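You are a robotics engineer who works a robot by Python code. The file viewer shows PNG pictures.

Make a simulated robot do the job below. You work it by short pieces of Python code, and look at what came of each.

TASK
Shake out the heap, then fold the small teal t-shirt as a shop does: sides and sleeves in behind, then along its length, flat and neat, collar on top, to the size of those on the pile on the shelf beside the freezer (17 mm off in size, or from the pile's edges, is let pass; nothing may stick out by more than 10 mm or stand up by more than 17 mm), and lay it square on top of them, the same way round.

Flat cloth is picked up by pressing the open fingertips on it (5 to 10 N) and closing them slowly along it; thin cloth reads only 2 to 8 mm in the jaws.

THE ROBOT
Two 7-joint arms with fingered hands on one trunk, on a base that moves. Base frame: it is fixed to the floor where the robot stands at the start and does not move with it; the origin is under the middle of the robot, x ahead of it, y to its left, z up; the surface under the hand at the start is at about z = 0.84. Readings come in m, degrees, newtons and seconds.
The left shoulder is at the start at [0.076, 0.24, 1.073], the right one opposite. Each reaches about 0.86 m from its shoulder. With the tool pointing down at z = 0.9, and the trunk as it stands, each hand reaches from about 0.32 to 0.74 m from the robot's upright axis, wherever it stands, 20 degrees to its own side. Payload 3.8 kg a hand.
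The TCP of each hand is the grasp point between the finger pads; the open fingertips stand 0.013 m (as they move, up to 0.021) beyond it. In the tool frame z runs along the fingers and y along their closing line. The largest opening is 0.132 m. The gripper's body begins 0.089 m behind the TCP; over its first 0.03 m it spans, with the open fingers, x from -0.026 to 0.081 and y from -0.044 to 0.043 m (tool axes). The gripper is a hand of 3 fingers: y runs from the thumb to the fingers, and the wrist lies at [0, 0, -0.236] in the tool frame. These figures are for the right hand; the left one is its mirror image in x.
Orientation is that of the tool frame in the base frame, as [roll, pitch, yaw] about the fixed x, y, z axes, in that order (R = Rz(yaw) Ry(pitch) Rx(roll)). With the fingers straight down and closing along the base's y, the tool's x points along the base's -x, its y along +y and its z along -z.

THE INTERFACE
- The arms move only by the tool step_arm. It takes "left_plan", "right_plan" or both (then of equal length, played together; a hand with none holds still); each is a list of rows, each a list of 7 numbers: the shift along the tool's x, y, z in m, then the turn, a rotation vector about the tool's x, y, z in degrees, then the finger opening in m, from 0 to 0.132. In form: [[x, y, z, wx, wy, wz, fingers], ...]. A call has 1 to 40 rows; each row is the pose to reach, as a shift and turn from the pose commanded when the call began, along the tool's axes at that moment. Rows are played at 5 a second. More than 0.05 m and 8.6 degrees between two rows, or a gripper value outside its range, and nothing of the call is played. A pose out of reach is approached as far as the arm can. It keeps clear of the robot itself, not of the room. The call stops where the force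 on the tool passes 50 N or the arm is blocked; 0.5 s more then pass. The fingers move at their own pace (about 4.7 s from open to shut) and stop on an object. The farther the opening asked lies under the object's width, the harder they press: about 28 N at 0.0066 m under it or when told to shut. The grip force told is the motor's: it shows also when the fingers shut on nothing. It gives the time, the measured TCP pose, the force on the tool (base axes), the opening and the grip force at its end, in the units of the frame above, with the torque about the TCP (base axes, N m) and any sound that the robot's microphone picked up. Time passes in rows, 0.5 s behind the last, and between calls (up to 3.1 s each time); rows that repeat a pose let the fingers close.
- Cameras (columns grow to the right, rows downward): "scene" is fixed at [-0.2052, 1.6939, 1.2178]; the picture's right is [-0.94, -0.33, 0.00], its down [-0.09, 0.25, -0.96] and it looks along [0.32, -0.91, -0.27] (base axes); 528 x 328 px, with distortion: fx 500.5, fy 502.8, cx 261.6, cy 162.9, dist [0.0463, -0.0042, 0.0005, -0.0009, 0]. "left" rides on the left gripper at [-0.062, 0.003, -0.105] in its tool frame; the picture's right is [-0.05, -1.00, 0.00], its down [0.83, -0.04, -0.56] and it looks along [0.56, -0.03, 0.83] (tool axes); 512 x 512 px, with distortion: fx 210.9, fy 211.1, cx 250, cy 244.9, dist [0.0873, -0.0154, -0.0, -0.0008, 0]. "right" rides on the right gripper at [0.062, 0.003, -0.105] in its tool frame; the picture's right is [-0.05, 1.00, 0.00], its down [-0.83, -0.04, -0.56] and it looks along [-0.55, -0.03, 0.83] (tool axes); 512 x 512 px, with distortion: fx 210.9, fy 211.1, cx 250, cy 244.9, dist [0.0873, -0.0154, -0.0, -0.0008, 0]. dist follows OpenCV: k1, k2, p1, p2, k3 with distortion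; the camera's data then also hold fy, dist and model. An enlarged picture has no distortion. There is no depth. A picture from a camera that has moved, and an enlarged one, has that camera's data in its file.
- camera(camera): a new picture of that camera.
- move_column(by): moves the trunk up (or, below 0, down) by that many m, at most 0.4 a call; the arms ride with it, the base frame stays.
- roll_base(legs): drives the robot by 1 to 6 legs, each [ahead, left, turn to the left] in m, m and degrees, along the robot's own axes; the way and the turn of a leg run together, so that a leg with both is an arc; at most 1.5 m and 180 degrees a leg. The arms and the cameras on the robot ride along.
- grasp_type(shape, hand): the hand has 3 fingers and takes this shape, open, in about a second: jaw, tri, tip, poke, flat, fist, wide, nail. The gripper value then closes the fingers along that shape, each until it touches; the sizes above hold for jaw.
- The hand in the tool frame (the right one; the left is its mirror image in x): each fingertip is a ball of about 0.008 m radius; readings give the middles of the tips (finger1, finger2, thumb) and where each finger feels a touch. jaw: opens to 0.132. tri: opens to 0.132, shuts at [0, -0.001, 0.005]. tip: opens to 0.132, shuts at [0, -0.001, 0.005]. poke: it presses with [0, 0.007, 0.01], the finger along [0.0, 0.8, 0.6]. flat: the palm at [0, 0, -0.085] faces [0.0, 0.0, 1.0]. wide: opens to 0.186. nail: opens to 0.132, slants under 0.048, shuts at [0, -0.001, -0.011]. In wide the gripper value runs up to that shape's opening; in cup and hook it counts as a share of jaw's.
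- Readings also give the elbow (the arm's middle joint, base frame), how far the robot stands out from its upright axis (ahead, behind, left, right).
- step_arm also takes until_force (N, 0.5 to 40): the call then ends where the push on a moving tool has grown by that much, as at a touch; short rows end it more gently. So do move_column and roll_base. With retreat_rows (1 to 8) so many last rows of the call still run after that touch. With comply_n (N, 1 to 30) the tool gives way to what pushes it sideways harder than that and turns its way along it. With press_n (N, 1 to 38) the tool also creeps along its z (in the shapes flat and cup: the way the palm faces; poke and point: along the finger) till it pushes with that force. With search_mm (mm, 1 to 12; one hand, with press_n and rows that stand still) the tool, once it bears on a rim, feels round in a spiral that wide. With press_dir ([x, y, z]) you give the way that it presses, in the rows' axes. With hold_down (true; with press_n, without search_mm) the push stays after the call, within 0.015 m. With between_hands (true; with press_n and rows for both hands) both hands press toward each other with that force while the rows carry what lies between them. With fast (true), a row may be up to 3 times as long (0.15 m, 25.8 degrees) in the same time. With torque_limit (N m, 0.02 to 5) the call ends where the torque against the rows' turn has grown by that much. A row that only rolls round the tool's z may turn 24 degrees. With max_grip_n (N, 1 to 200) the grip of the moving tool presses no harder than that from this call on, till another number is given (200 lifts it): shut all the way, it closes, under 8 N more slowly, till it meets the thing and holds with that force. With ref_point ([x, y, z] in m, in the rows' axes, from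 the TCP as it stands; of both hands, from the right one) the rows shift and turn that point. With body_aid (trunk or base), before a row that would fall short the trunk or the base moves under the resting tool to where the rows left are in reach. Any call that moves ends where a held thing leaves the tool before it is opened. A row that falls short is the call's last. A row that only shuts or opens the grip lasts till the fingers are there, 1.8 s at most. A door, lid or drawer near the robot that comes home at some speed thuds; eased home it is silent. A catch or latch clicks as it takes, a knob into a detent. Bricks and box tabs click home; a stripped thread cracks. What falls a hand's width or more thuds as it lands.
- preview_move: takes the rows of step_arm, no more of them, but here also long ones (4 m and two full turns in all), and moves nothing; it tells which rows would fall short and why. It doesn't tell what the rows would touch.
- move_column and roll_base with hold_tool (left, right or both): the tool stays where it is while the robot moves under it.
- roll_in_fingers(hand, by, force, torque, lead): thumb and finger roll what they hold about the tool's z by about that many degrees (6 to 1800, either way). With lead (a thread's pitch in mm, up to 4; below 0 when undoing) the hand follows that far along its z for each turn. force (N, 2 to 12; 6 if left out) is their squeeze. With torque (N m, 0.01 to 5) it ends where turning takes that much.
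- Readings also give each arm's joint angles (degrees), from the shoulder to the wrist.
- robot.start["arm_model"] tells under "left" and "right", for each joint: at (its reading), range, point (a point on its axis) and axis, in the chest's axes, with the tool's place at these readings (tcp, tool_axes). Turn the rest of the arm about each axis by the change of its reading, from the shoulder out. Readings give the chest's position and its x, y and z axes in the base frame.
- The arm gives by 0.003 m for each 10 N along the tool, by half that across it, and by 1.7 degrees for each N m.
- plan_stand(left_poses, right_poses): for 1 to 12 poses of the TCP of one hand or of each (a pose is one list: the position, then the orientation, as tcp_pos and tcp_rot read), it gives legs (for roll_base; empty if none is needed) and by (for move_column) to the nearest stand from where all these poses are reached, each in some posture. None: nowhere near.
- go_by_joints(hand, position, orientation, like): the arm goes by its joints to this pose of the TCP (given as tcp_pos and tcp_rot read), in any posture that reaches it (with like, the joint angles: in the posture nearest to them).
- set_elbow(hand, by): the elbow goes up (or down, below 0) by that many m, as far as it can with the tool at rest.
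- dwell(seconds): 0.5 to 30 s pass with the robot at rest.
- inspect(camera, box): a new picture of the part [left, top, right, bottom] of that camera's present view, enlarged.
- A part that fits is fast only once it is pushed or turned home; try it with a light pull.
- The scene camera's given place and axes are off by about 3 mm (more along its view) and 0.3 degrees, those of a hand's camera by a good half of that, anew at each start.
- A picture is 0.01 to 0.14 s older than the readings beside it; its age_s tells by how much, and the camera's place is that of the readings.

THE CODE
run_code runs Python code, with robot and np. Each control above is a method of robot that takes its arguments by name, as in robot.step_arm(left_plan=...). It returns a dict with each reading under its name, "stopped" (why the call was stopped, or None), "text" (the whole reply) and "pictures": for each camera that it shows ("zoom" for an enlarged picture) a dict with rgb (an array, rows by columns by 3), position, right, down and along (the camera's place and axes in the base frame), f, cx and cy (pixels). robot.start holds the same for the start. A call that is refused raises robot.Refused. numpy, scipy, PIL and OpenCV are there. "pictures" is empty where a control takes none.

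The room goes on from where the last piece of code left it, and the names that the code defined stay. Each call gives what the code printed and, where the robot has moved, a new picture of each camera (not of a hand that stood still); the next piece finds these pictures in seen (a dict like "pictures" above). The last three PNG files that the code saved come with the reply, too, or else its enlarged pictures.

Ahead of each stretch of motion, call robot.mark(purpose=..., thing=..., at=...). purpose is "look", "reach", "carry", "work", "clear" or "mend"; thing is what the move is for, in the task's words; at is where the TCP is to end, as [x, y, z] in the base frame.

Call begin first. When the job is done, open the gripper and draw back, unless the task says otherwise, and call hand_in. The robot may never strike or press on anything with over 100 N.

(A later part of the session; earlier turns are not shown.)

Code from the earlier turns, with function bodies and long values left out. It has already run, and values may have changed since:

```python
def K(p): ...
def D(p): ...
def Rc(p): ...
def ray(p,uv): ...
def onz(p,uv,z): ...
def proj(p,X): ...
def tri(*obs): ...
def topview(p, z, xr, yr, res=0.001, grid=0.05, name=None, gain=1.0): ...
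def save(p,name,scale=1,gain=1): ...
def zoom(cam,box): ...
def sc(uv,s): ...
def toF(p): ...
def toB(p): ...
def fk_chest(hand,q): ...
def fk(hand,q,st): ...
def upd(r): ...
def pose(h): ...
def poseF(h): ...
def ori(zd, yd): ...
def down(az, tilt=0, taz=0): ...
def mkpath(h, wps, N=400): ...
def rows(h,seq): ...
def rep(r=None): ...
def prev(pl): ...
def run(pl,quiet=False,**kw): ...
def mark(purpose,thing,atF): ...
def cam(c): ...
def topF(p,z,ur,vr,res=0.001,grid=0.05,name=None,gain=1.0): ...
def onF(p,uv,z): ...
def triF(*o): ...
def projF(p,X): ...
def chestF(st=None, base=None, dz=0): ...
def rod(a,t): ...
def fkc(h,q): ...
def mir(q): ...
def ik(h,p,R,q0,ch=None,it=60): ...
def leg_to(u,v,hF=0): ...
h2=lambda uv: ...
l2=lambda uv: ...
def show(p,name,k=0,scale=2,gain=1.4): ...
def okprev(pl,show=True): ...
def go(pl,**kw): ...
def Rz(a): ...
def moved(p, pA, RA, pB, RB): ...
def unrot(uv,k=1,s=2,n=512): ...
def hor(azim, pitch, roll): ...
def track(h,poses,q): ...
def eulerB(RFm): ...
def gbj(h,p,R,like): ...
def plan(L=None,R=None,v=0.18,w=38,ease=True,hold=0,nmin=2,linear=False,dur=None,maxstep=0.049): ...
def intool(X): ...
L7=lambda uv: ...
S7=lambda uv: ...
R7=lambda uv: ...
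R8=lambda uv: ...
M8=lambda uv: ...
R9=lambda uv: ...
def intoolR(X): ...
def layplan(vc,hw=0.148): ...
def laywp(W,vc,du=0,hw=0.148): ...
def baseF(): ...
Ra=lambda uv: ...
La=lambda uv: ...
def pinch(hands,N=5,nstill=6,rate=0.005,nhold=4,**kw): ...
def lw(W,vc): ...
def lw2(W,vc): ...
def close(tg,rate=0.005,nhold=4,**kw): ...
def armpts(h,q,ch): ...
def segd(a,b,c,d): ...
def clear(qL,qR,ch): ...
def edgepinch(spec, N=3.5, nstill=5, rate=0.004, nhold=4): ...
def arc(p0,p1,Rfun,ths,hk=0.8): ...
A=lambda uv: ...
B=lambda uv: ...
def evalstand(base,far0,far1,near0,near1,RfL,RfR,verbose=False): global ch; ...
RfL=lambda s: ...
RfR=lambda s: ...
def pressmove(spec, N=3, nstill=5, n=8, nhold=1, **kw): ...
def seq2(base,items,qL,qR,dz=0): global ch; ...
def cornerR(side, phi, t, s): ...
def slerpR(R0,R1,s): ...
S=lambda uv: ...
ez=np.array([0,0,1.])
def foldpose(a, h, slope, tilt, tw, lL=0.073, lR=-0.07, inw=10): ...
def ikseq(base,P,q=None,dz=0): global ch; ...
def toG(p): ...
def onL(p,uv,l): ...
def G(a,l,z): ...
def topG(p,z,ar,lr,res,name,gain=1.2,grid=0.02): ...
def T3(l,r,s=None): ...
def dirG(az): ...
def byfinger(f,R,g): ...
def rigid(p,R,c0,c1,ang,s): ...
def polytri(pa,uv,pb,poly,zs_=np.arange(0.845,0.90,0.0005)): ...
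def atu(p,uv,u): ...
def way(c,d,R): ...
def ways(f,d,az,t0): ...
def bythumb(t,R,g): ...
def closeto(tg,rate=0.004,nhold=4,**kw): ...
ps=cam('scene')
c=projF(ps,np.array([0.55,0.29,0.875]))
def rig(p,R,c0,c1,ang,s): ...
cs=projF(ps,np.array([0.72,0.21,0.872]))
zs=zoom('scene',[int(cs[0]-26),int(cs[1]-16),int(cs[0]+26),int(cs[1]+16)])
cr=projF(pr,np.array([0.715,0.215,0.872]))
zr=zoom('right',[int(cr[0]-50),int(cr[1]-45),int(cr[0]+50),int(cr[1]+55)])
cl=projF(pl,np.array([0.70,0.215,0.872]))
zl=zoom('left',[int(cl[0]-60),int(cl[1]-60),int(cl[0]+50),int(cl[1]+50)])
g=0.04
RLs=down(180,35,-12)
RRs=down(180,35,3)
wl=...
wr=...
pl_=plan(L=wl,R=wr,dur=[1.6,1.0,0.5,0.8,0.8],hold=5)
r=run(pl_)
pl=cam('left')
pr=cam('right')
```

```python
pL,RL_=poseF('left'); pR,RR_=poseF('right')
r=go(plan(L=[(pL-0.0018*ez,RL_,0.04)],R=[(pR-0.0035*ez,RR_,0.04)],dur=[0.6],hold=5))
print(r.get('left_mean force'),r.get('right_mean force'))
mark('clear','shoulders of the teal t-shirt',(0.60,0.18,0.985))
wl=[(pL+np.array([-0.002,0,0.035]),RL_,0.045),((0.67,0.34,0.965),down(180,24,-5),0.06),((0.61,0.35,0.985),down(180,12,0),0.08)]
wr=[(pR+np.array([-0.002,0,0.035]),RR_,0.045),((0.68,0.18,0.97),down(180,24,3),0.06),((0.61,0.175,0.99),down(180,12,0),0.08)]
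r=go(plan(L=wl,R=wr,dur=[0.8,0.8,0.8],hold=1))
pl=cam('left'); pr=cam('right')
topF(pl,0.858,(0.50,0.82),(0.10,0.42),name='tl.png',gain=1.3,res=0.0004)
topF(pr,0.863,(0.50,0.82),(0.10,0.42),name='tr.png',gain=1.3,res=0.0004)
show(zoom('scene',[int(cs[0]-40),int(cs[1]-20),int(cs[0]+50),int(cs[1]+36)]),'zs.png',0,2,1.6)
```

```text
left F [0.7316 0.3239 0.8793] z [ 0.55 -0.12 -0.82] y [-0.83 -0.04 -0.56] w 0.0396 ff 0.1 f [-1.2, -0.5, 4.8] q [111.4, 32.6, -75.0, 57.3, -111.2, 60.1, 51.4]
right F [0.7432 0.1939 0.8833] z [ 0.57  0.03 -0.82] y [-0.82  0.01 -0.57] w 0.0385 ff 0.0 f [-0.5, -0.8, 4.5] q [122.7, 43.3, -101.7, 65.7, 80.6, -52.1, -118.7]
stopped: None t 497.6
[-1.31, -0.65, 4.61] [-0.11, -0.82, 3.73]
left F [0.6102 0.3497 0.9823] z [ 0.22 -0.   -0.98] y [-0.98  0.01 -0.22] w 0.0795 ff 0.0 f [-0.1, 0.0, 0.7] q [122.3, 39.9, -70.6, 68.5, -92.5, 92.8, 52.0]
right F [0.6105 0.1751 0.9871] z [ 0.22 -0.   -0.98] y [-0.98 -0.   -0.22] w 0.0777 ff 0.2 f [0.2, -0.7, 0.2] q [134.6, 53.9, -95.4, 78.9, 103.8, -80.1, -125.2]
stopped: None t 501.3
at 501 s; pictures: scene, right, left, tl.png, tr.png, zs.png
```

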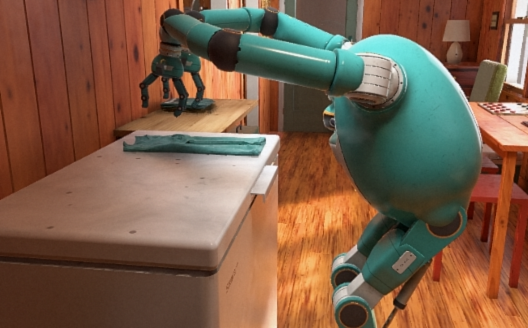

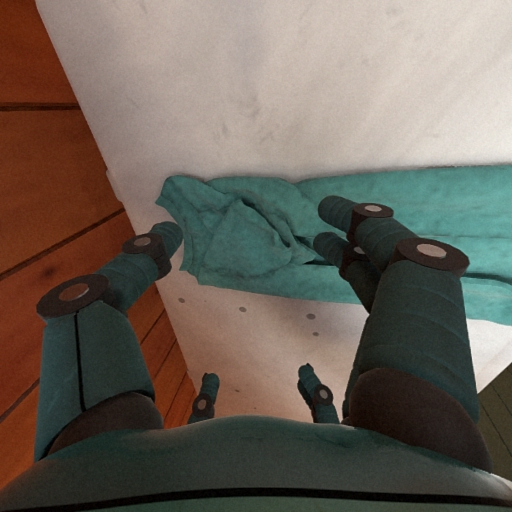

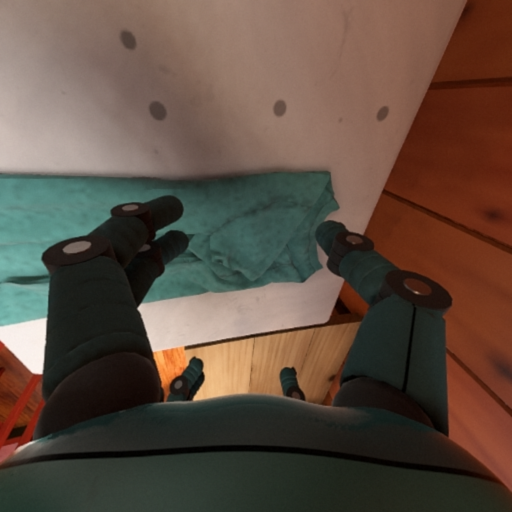

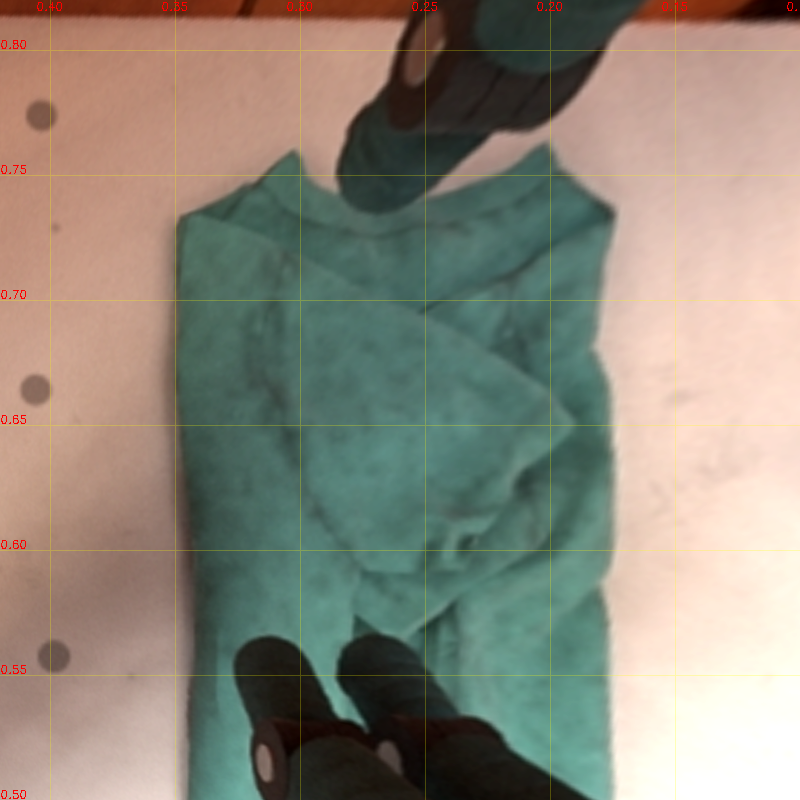

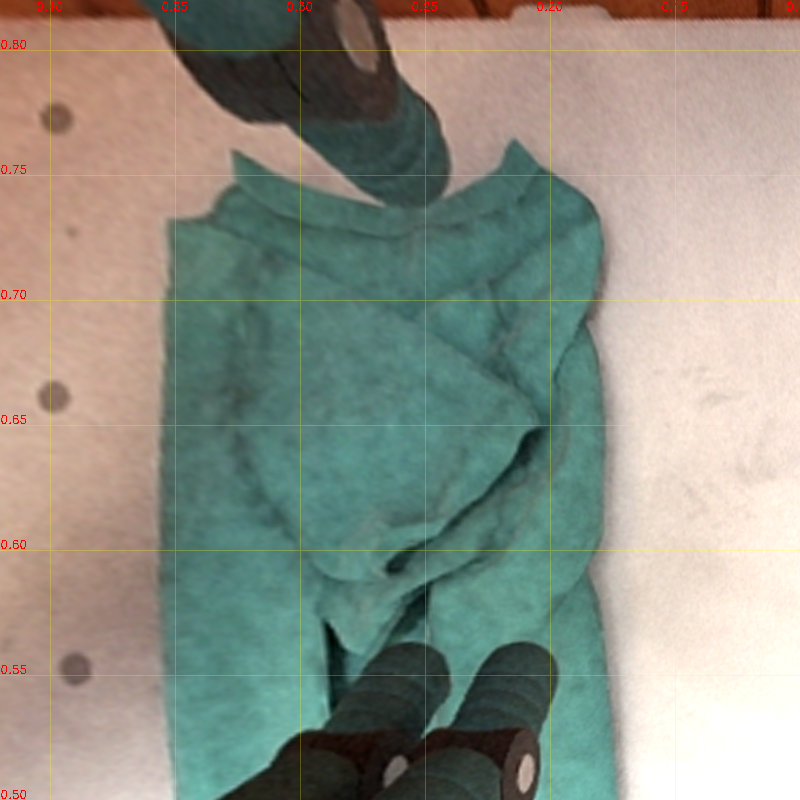

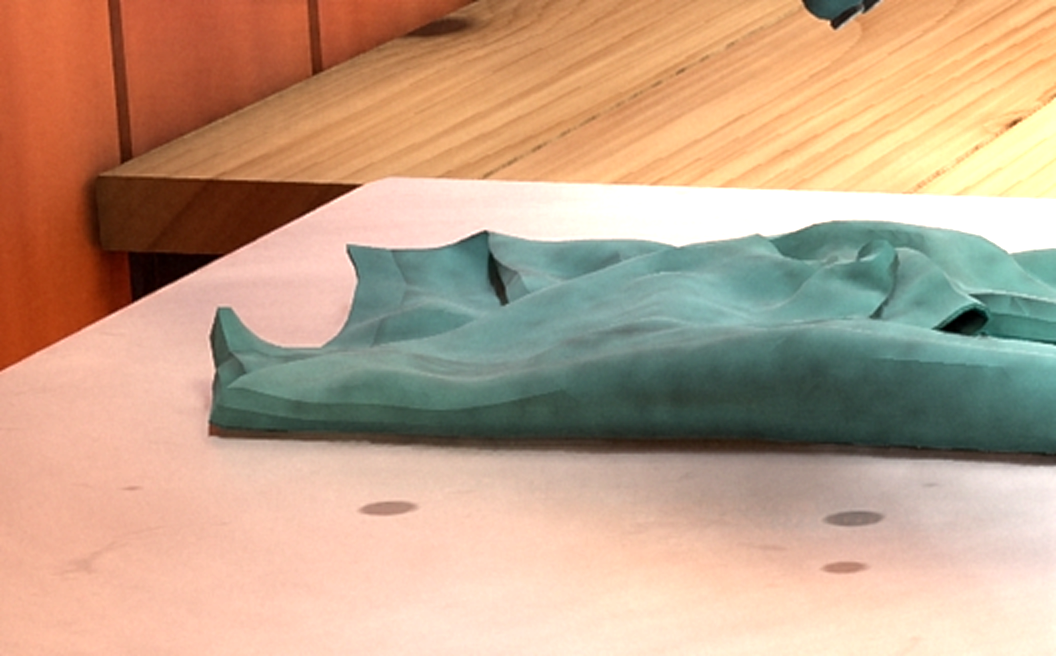

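```python
Rp=down(180,-1,0); g=0.045
def pat(uL,vL,zL,uR,vR,zR,first=False):
    pl_=plan(L=[((uL,vL,0.900),Rp,g),((uL,vL,zL),Rp,g)],R=[((uR,vR,0.905),Rp,g),((uR,vR,zR),Rp,g)],dur=[1.0 if first else 0.8,0.8],hold=4)
    return pl_
def cat(*ps_):
    return {h:sum([p[h] for p in ps_],[]) for h in ps_[0]}
mark('work','side folds of the teal t-shirt',(0.615,0.334,0.861))
r=go(pat(0.615,0.334,0.8615,0.615,0.188,0.8680,True))
print(r.get('left_mean force'),r.get('right_mean force'))
pl_=plan(L=[((0.612,0.334,0.892),Rp,g),((0.56,0.334,0.903),Rp,g),((0.503,0.334,0.893),Rp,g),((0.50,0.334,0.861),Rp,g)],
         R=[((0.612,0.188,0.902),Rp,g),((0.56,0.188,0.910),Rp,g),((0.503,0.187,0.898),Rp,g),((0.50,0.187,0.8665),Rp,g)],dur=[0.6,0.4,0.4,0.7],hold=4)
r=go(pl_)
print(r.get('left_mean force'),r.get('right_mean force'))
show(zoom('scene',[int(c[0]-90),int(c[1]-56),int(c[0]+90),int(c[1]+56)]),'zs.png',0,2,1.4)
```

```text
left F [0.614  0.334  0.8643] z [-0.02  0.   -1.  ] y [-1.   -0.    0.02] w 0.044 ff 0.2 f [0.7, -0.6, 6.6] q [115.1, 26.3, -73.4, 45.3, -89.7, 92.1, 40.7]
right F [0.6141 0.1881 0.8701] z [-0.01  0.01 -1.  ] y [-1.   -0.    0.01] w 0.0451 ff 0.0 f [1.2, -0.6, 4.5] q [122.7, 43.0, -96.6, 62.1, 110.0, -80.2, -134.7]
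stopped: None t 504.7
[0.74, -0.65, 6.24] [0.74, -0.68, 4.48]
left F [0.4999 0.3337 0.8631] z [-0.02 -0.   -1.  ] y [-1.   -0.01  0.02] w 0.0455 ff 0.1 f [0.0, 0.4, 9.4] q [110.2, 42.1, -71.6, 88.3, -88.7, 91.9, 67.3]
right F [0.4999 0.1873 0.8695] z [-0.02 -0.   -1.  ] y [-1.    0.01  0.02] w 0.0448 ff 0.0 f [0.0, -1.8, 8.9] q [127.0, 55.8, -98.5, 97.5, 106.7, -74.3, -112.2]
stopped: None t 508.7
[0.01, 0.6, 9.3] [0.36, -1.76, 8.27]
at 509 s; pictures: scene, right, left, zs.png
```

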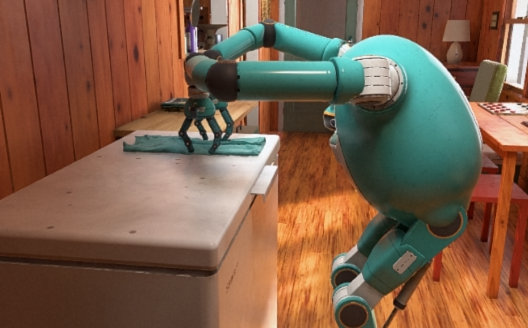

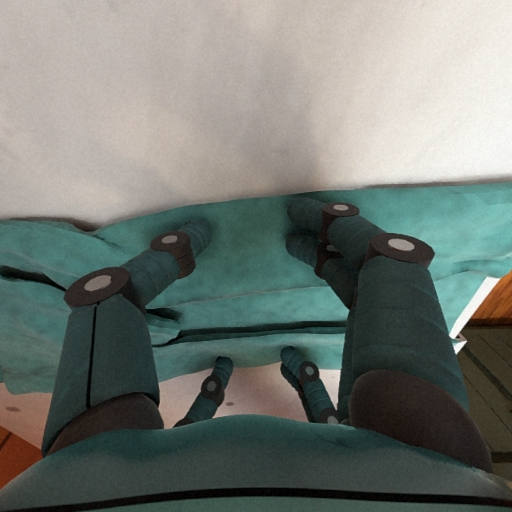

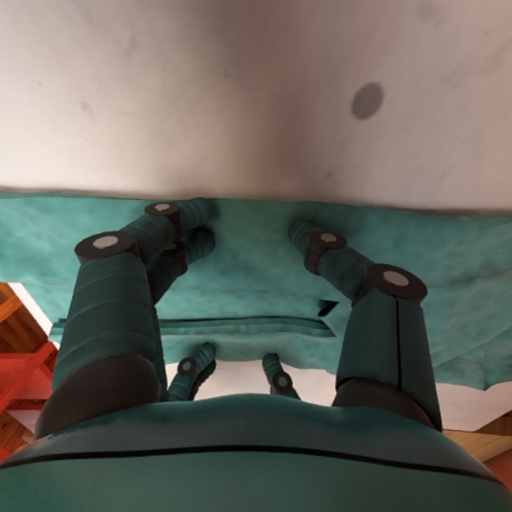

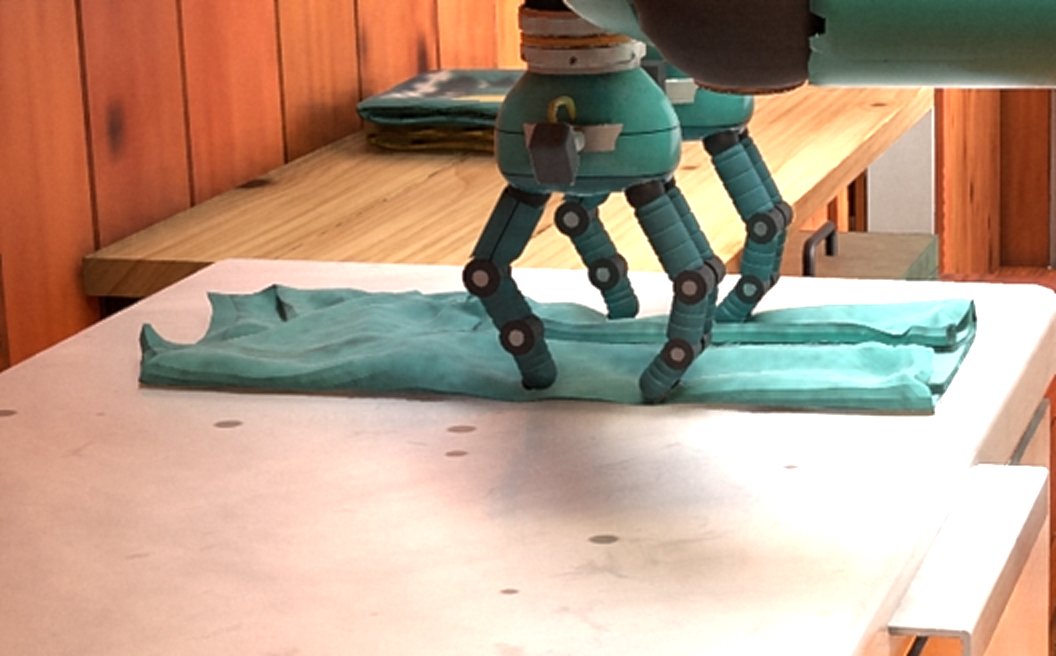

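```python
r=go(plan(L=[((0.498,0.334,0.895),Rp,g),((0.475,0.336,0.935),Rp,g)],R=[((0.50,0.187,0.902),Rp,g),((0.51,0.19,0.94),Rp,g)],dur=[0.6,0.6],hold=1))
pl=cam('left'); pr=cam('right')
topF(pl,0.856,(0.30,0.80),(0.10,0.42),name='tl.png',gain=1.3,res=0.0005)
show(zoom('scene',[int(cs[0]-30),int(cs[1]-20),int(cs[0]+70),int(cs[1]+42)]),'zs.png',0,2,1.6)
show(zoom('scene',[int(cs[0]+50),int(cs[1]-20),int(cs[0]+150),int(cs[1]+42)]),'zs2.png',0,2,1.4)
```

```text
left F [0.4755 0.3358 0.9299] z [-0.02  0.   -1.  ] y [-1.    0.    0.02] w 0.0451 ff 0.1 f [0.5, -0.6, 0.6] q [115.2, 45.2, -67.8, 93.2, -82.8, 97.7, 70.9]
right F [0.5103 0.1898 0.936 ] z [-0.03 -0.01 -1.  ] y [-1.   -0.    0.03] w 0.0433 ff 0.0 f [0.1, -0.5, 0.3] q [132.1, 56.0, -95.5, 92.4, 112.3, -82.0, -116.4]
stopped: None t 511.3
at 511 s; pictures: scene, right, left, tl.png, zs.png, zs2.png
```

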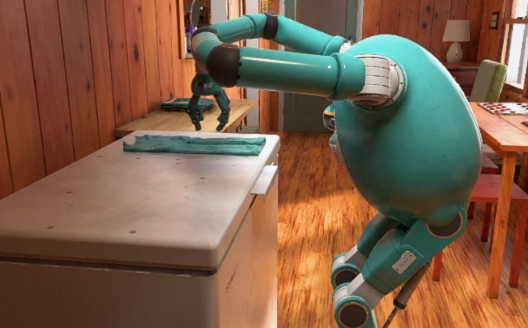

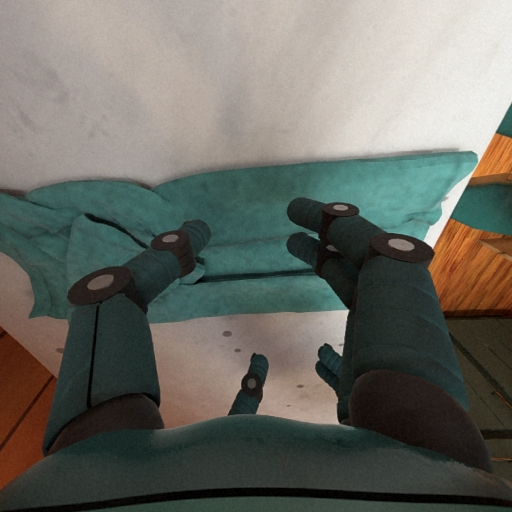

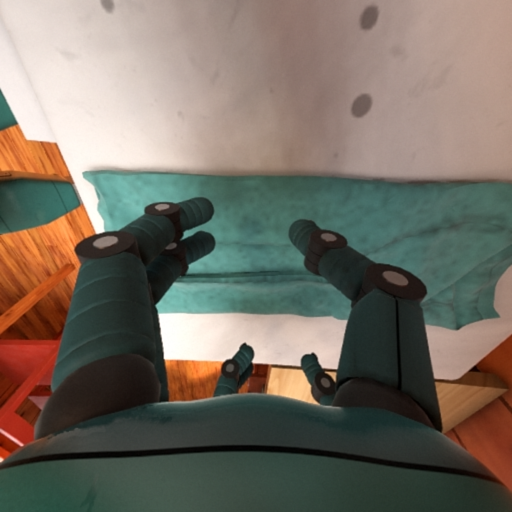

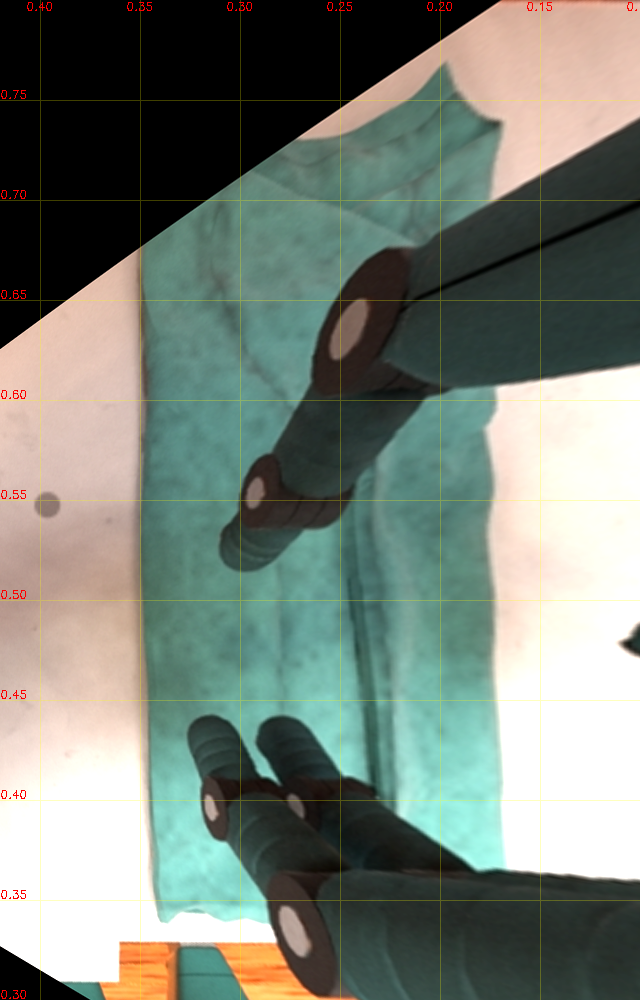

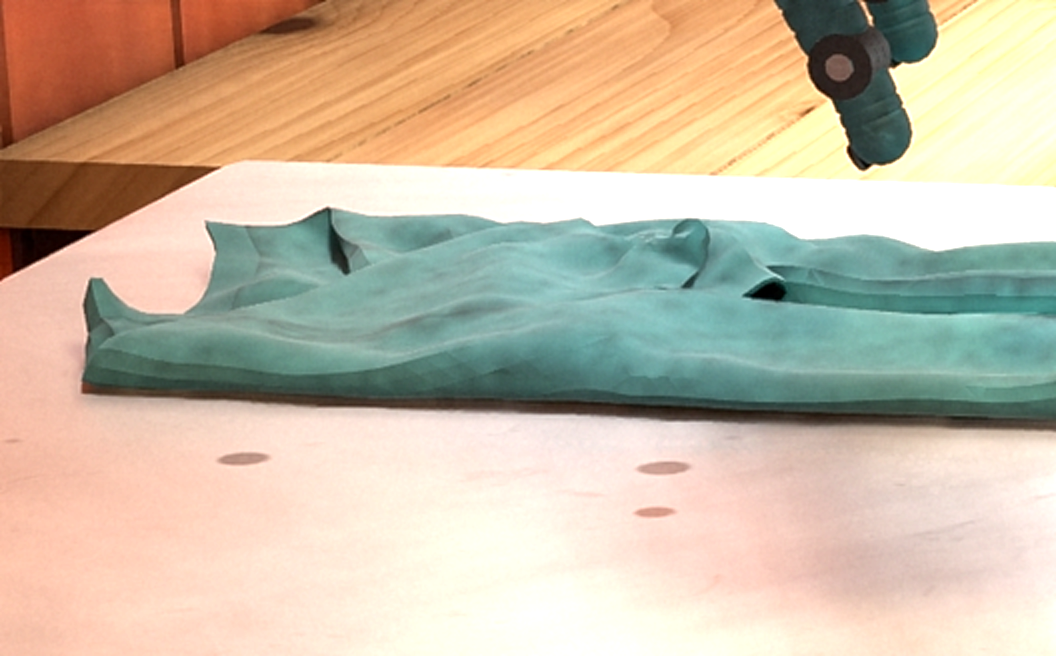

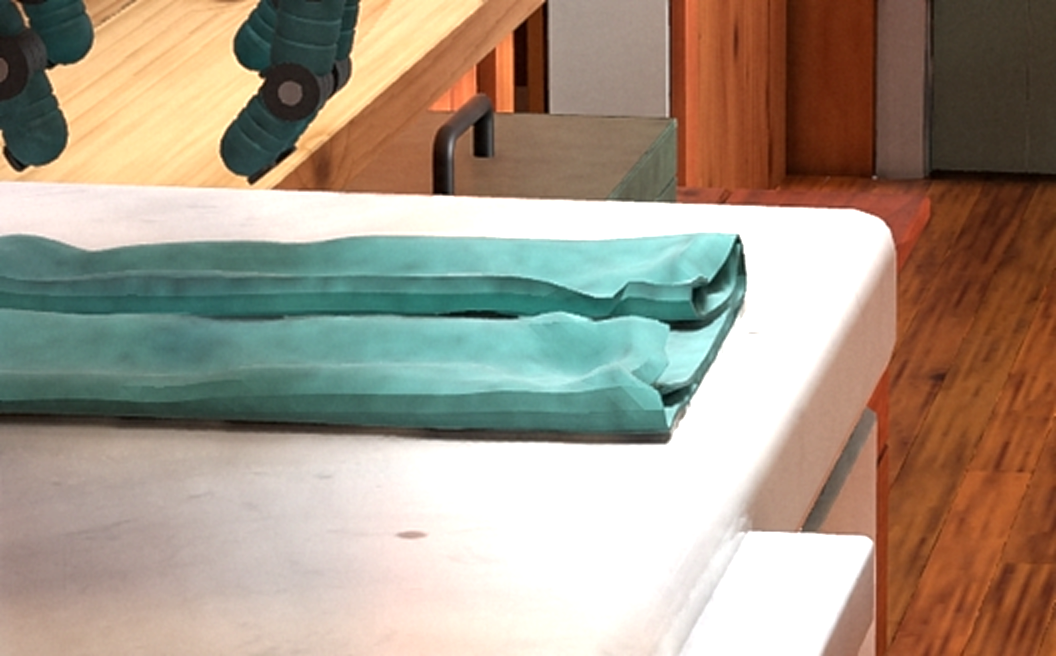

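```python
mark('work','side folds of the teal t-shirt',(0.405,0.331,0.861))
r=go(plan(L=[((0.412,0.332,0.90),Rp,g),((0.408,0.331,0.8618),Rp,g)],R=[((0.412,0.186,0.905),Rp,g),((0.408,0.186,0.8675),Rp,g)],dur=[1.0,0.7],hold=4))
print(r.get('left_mean force'),r.get('right_mean force'))
mark('reach','hem corners of the teal t-shirt',(0.342,0.324,0.865))
Rh=down(180,4,0)
r=go(plan(L=[((0.404,0.331,0.89),Rp,g),((0.348,0.325,0.897),Rh,0.03)],R=[((0.404,0.186,0.896),Rp,g),((0.348,0.190,0.903),Rh,0.03)],dur=[0.6,0.9],hold=1))
pl=cam('left'); pr=cam('right')
topF(pl,0.850,(0.28,0.48),(0.12,0.40),name='tl.png',gain=1.1,res=0.0003)
topF(pr,0.8555,(0.28,0.48),(0.12,0.40),name='tr.png',gain=1.1,res=0.0003)
```

```text
left F [0.4079 0.3315 0.8641] z [-0.02 -0.   -1.  ] y [-1.    0.    0.02] w 0.044 ff 0.1 f [0.5, 0.0, 5.9] q [109.3, 47.4, -71.9, 110.4, -87.2, 90.4, 83.5]
right F [0.4088 0.1868 0.8693] z [-0.02  0.   -1.  ] y [-1.   -0.    0.02] w 0.0459 ff 0.2 f [0.5, -1.5, 6.0] q [129.7, 61.0, -99.3, 118.7, 103.3, -70.6, -96.6]
stopped: None t 514.7
[0.27, -0.03, 5.29] [0.39, -1.41, 5.33]
left F [0.3477 0.3246 0.8949] z [ 0.07  0.01 -1.  ] y [-1.   -0.   -0.07] w 0.03 ff 0.0 f [0.1, -0.5, 0.4] q [113.7, 47.8, -69.6, 125.2, -86.7, 92.7, 99.7]
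right F [0.3474 0.1895 0.9016] z [ 0.07  0.01 -1.  ] y [-1.   -0.   -0.07] w 0.0289 ff 0.0 f [0.5, -0.6, 0.1] q [136.9, 63.4, -97.3, 133.8, 101.7, -70.7, -81.8]
stopped: None t 517.2
at 517 s; pictures: scene, right, left, tl.png, tr.png
```

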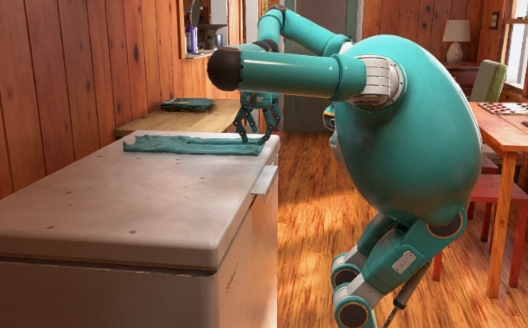

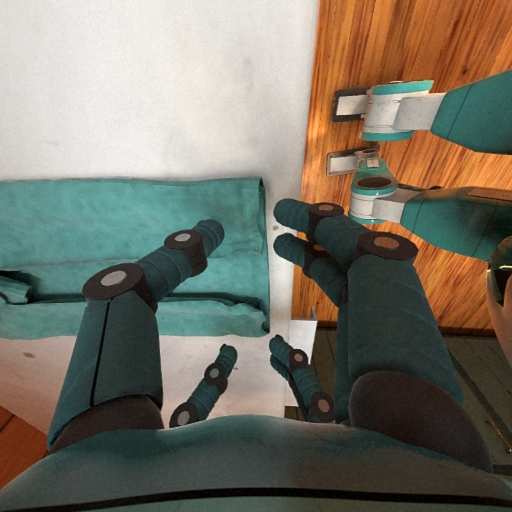

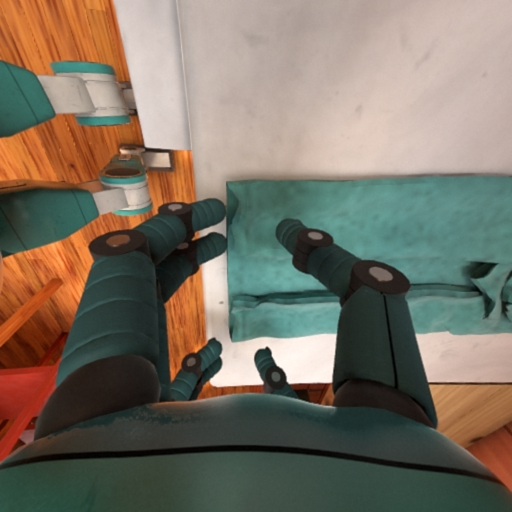

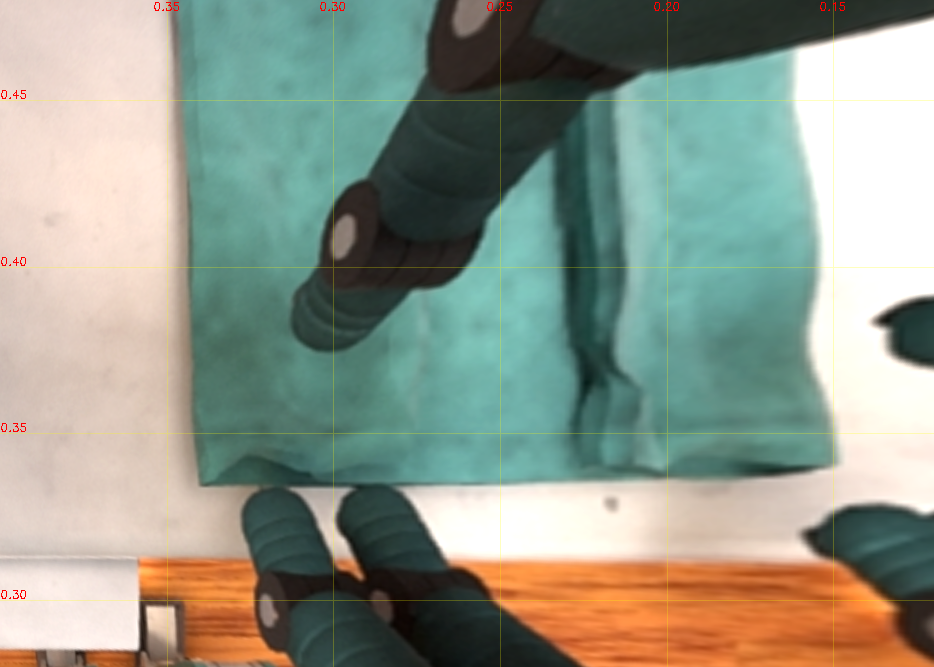

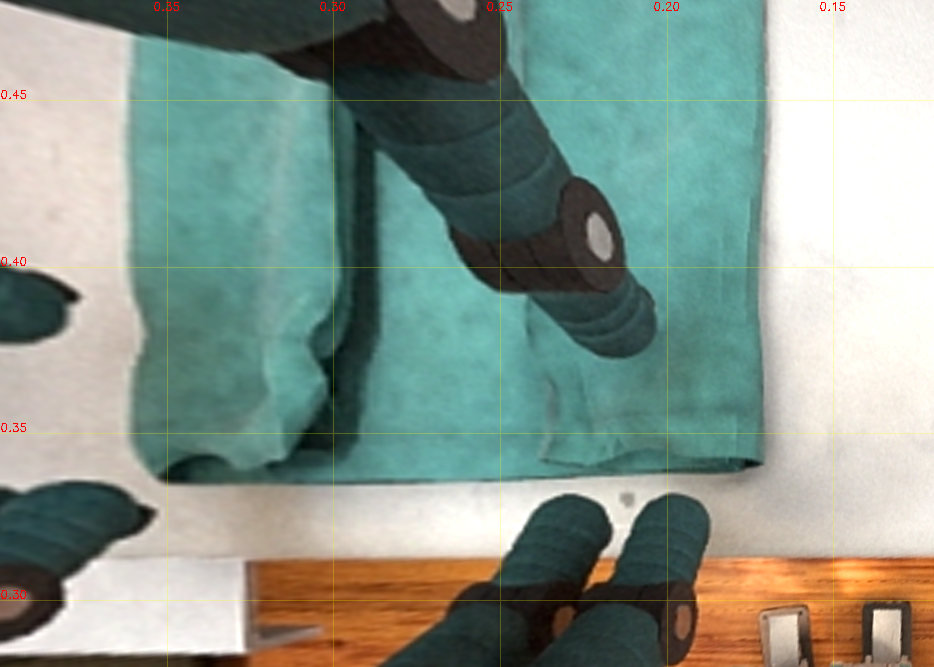

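```python
def pr2(u,z,t,vl=0.322,vr=0.190,du=0.004,dz=0.0055):
    return ((np.array([u,vl,z]),down(180,t,0)),(np.array([u+du,vr,z+dz]),down(180,t,0)))
P=[pr2(0.35,0.864,5),pr2(0.30,0.92,8),pr2(0.27,0.99,8),pr2(0.28,1.06,5),pr2(0.30,1.09,5),pr2(0.30,1.02,3),pr2(0.40,1.0,-5),pr2(0.47,0.95,-15),pr2(0.507,0.88,-22),pr2(0.53,0.87,-22)]
o=ikseq(baseF(),P)
Rh=down(180,3.2,0)
tL=np.array([0.363,0.322,0.8583]); tR=np.array([0.367,0.190,0.8638])
r=go(plan(L=[bythumb(tL,Rh,0.025)],R=[bythumb(tR,Rh,0.025)],dur=[1.0],hold=3))
print(r.get('left_mean force'),r.get('right_mean force'))
show(zoom('left',[180,150,330,300]),'l.png',0,2,1.5); show(zoom('right',[180,150,330,300]),'r.png',0,2,1.3)
```

```text
[0.35  0.322 0.864] [121.  49. -84. 126. -89.  80. 100.] 0.0 0.0 [0.354 0.19  0.869] [125.  62. -91. 134.  93. -75. -78.] 0.0 0.0 cl 0.132
[0.3   0.322 0.92 ] [131.  50. -81. 135. -81.  81. 110.] 0.0 0.0 [0.304 0.19  0.926] [130.  62. -80. 143. 101. -82. -68.] 0.0 0.0 cl 0.132
[0.27  0.322 0.99 ] [139.  52. -72. 135. -67.  86. 111.] 0.0 0.0 [0.274 0.19  0.995] [136.  63. -68. 142. 116. -88. -67.] 0.0 0.0 cl 0.132
[0.28  0.322 1.06 ] [144.  55. -68. 125. -56.  92. 102.] 0.0 0.0 [0.284 0.19  1.066] [141.  65. -65. 130. 127. -95. -76.] 0.0 0.0 cl 0.132
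[0.3   0.322 1.09 ] [146.  55. -69. 118. -55.  95.  96.] 0.0 0.0 [0.304 0.19  1.096] [144.  66. -66. 124. 128. -98. -82.] 0.0 0.0 cl 0.132
[0.3   0.322 1.02 ] [140.  54. -73. 125. -61.  88.  99.] 0.0 0.0 [0.304 0.19  1.026] [137.  66. -70. 131. 121. -91. -79.] 0.0 0.0 cl 0.132
[0.4   0.322 1.   ] [137.  51. -84. 102. -60.  89.  76.] 0.0 0.0 [0.404 0.19  1.006] [ 134.   63.  -81.  110.  119.  -92. -101.] 0.0 0.0 cl 0.132
[0.47  0.322 0.95 ] [133.  41. -95.  77. -54.  91.  57.] 0.0 0.0 [0.474 0.19  0.955] [ 128.   55.  -89.   87.  121.  -94. -118.] 0.0 0.0 cl 0.132
[0.507 0.322 0.88 ] [ 127.   30. -102.   56.  -50.   93.   44.] 0.0 0.0 [0.511 0.19  0.886] [ 121.   46.  -91.   69.  121.  -95. -130.] 0.0 0.0 cl 0.132
[0.53  0.322 0.87 ] [ 125.   25. -104.   44.  -49.   96.   37.] 0.0 0.0 [0.534 0.19  0.876] [ 120.   42.  -92.   60.  121.  -97. -135.] 0.0 0.0 cl 0.132
left F [0.3415 0.322  0.8627] z [ 0.06 -0.   -1.  ] y [-1.    0.01 -0.06] w 0.0244 ff 0.0 f [-0.7, 0.2, 5.1] q [110.2, 46.8, -72.0, 126.4, -91.4, 90.5, 100.3]
right F [0.3463 0.1895 0.8674] z [ 0.06 -0.01 -1.  ] y [-1.   -0.   -0.06] w 0.0255 ff 0.0 f [0.4, -1.5, 3.9] q [132.8, 60.9, -99.4, 134.1, 95.8, -68.9, -78.9]
stopped: None t 519.3
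[-0.56, 0.25, 5.17] [0.41, -1.3, 3.73]
at 519 s; pictures: scene, right, left, l.png, r.png
```

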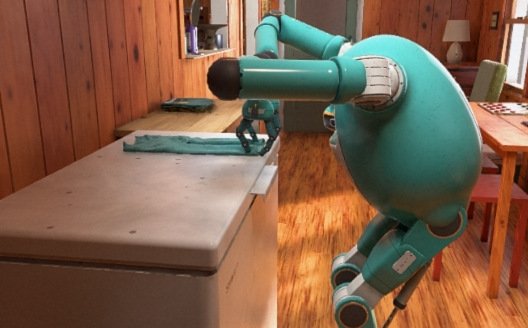

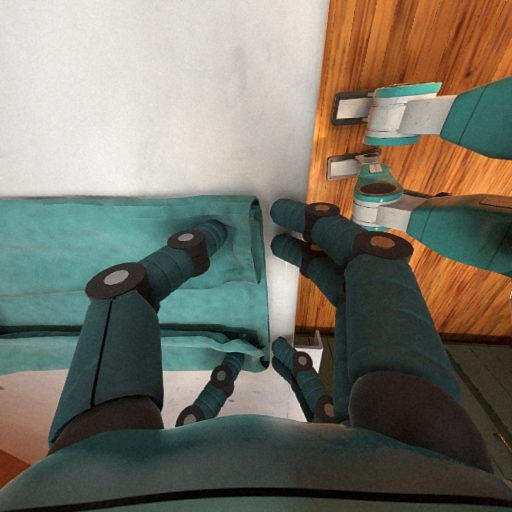

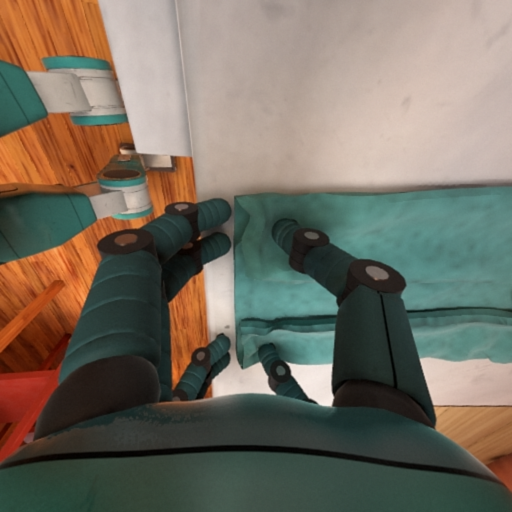

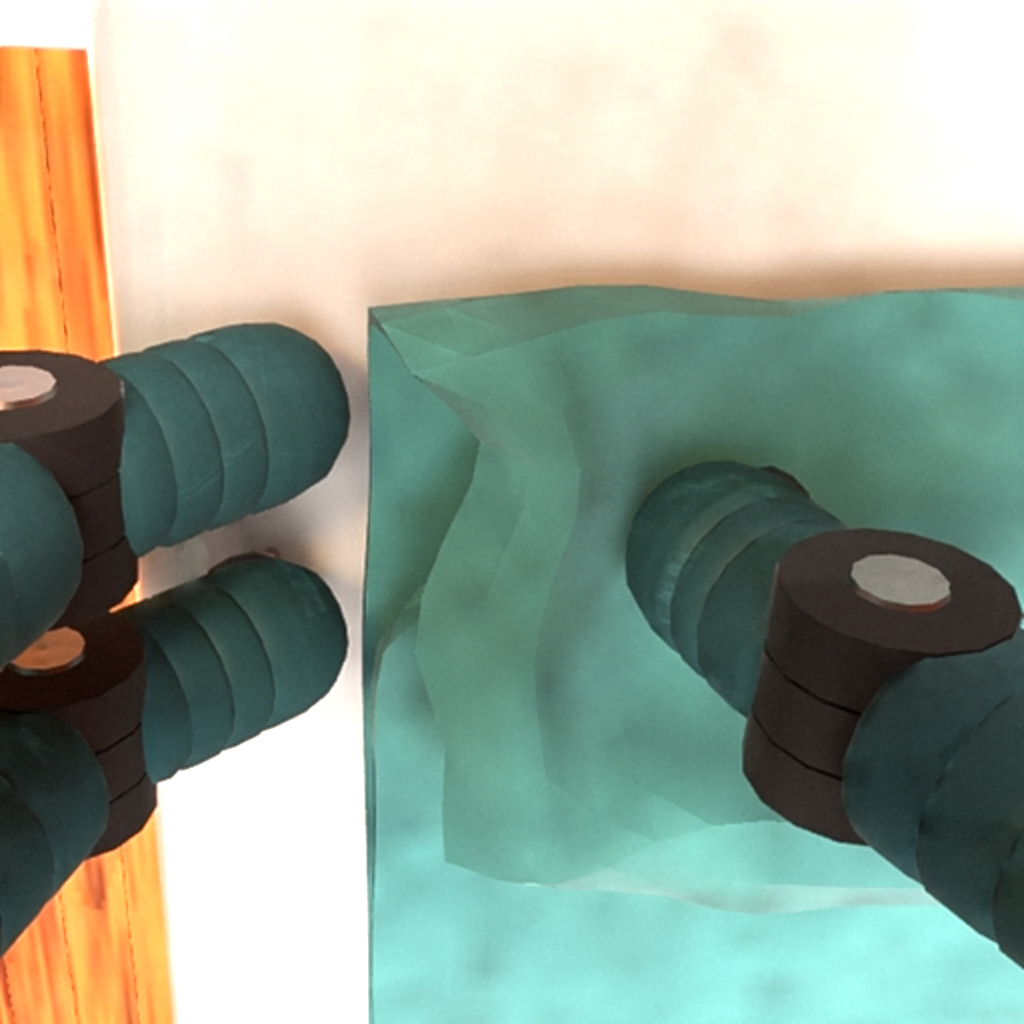

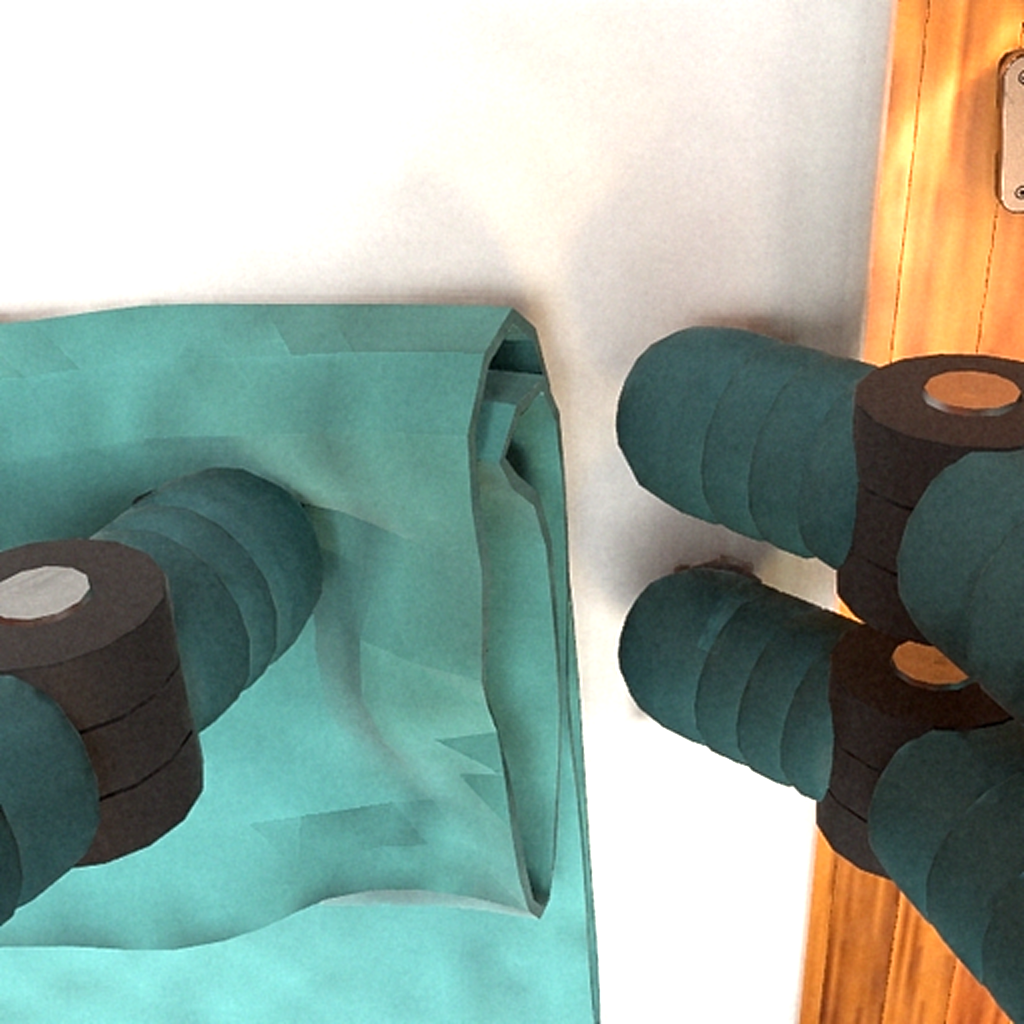

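```python
Rc=down(180,5.5,0)
a=bythumb(tL+0.0005*ez,Rc,0.004); b=bythumb(tR+0.0003*ez,Rc,0.004)
r=closeto({'left':(a[0],Rc),'right':(b[0],Rc)})
mark('work','hem of the teal t-shirt',(0.32,0.322,0.91))
pL,_=poseF('left'); pR,_=poseF('right')
d=np.array([-0.025,0,0.045])
r=go(plan(L=[(pL+d+np.array([0,0.001,0]),down(180,9,0),0.0)],R=[(pR+d-np.array([0,0.001,0]),down(180,9,0),0.0)],v=0.05,hold=1))
show(zoom('left',[170,150,350,330]),'l.png',0,2,1.5); show(zoom('right',[170,150,350,330]),'r.png',0,2,1.3)
show(zoom('scene',[int(cs[0]+70),int(cs[1]-28),int(cs[0]+170),int(cs[1]+34)]),'zs2.png',0,2,1.4)
```

```text
left F [0.3526 0.3219 0.8614] z [ 0.09  0.   -1.  ] y [-1.   -0.01 -0.09] w 0.0089 ff 27.8 f [-0.6, -0.5, 3.8] q [110.3, 46.7, -72.5, 125.5, -93.1, 90.5, 100.1]
right F [0.3555 0.1901 0.8668] z [ 0.09  0.   -1.  ] y [-1.   -0.   -0.09] w 0.0081 ff 28.2 f [-0.1, -0.9, 0.9] q [133.7, 60.9, -100.7, 133.6, 94.4, -68.1, -79.0]
stopped: None t 521.6
left F [0.3283 0.3232 0.9057] z [ 0.16  0.   -0.99] y [-0.99  0.   -0.16] w 0.0085 ff 28.0 f [0.2, -0.3, 0.3] q [116.1, 47.4, -69.4, 132.1, -89.0, 93.3, 107.0]
right F [0.3312 0.1888 0.9108] z [ 0.16  0.   -0.99] y [-0.99  0.01 -0.16] w 0.0081 ff 28.0 f [0.1, -1.0, -0.1] q [139.8, 62.9, -96.4, 140.2, 97.6, -71.4, -72.7]
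stopped: None t 524.3
at 524 s; pictures: scene, right, left, l.png, r.png, zs2.png
```

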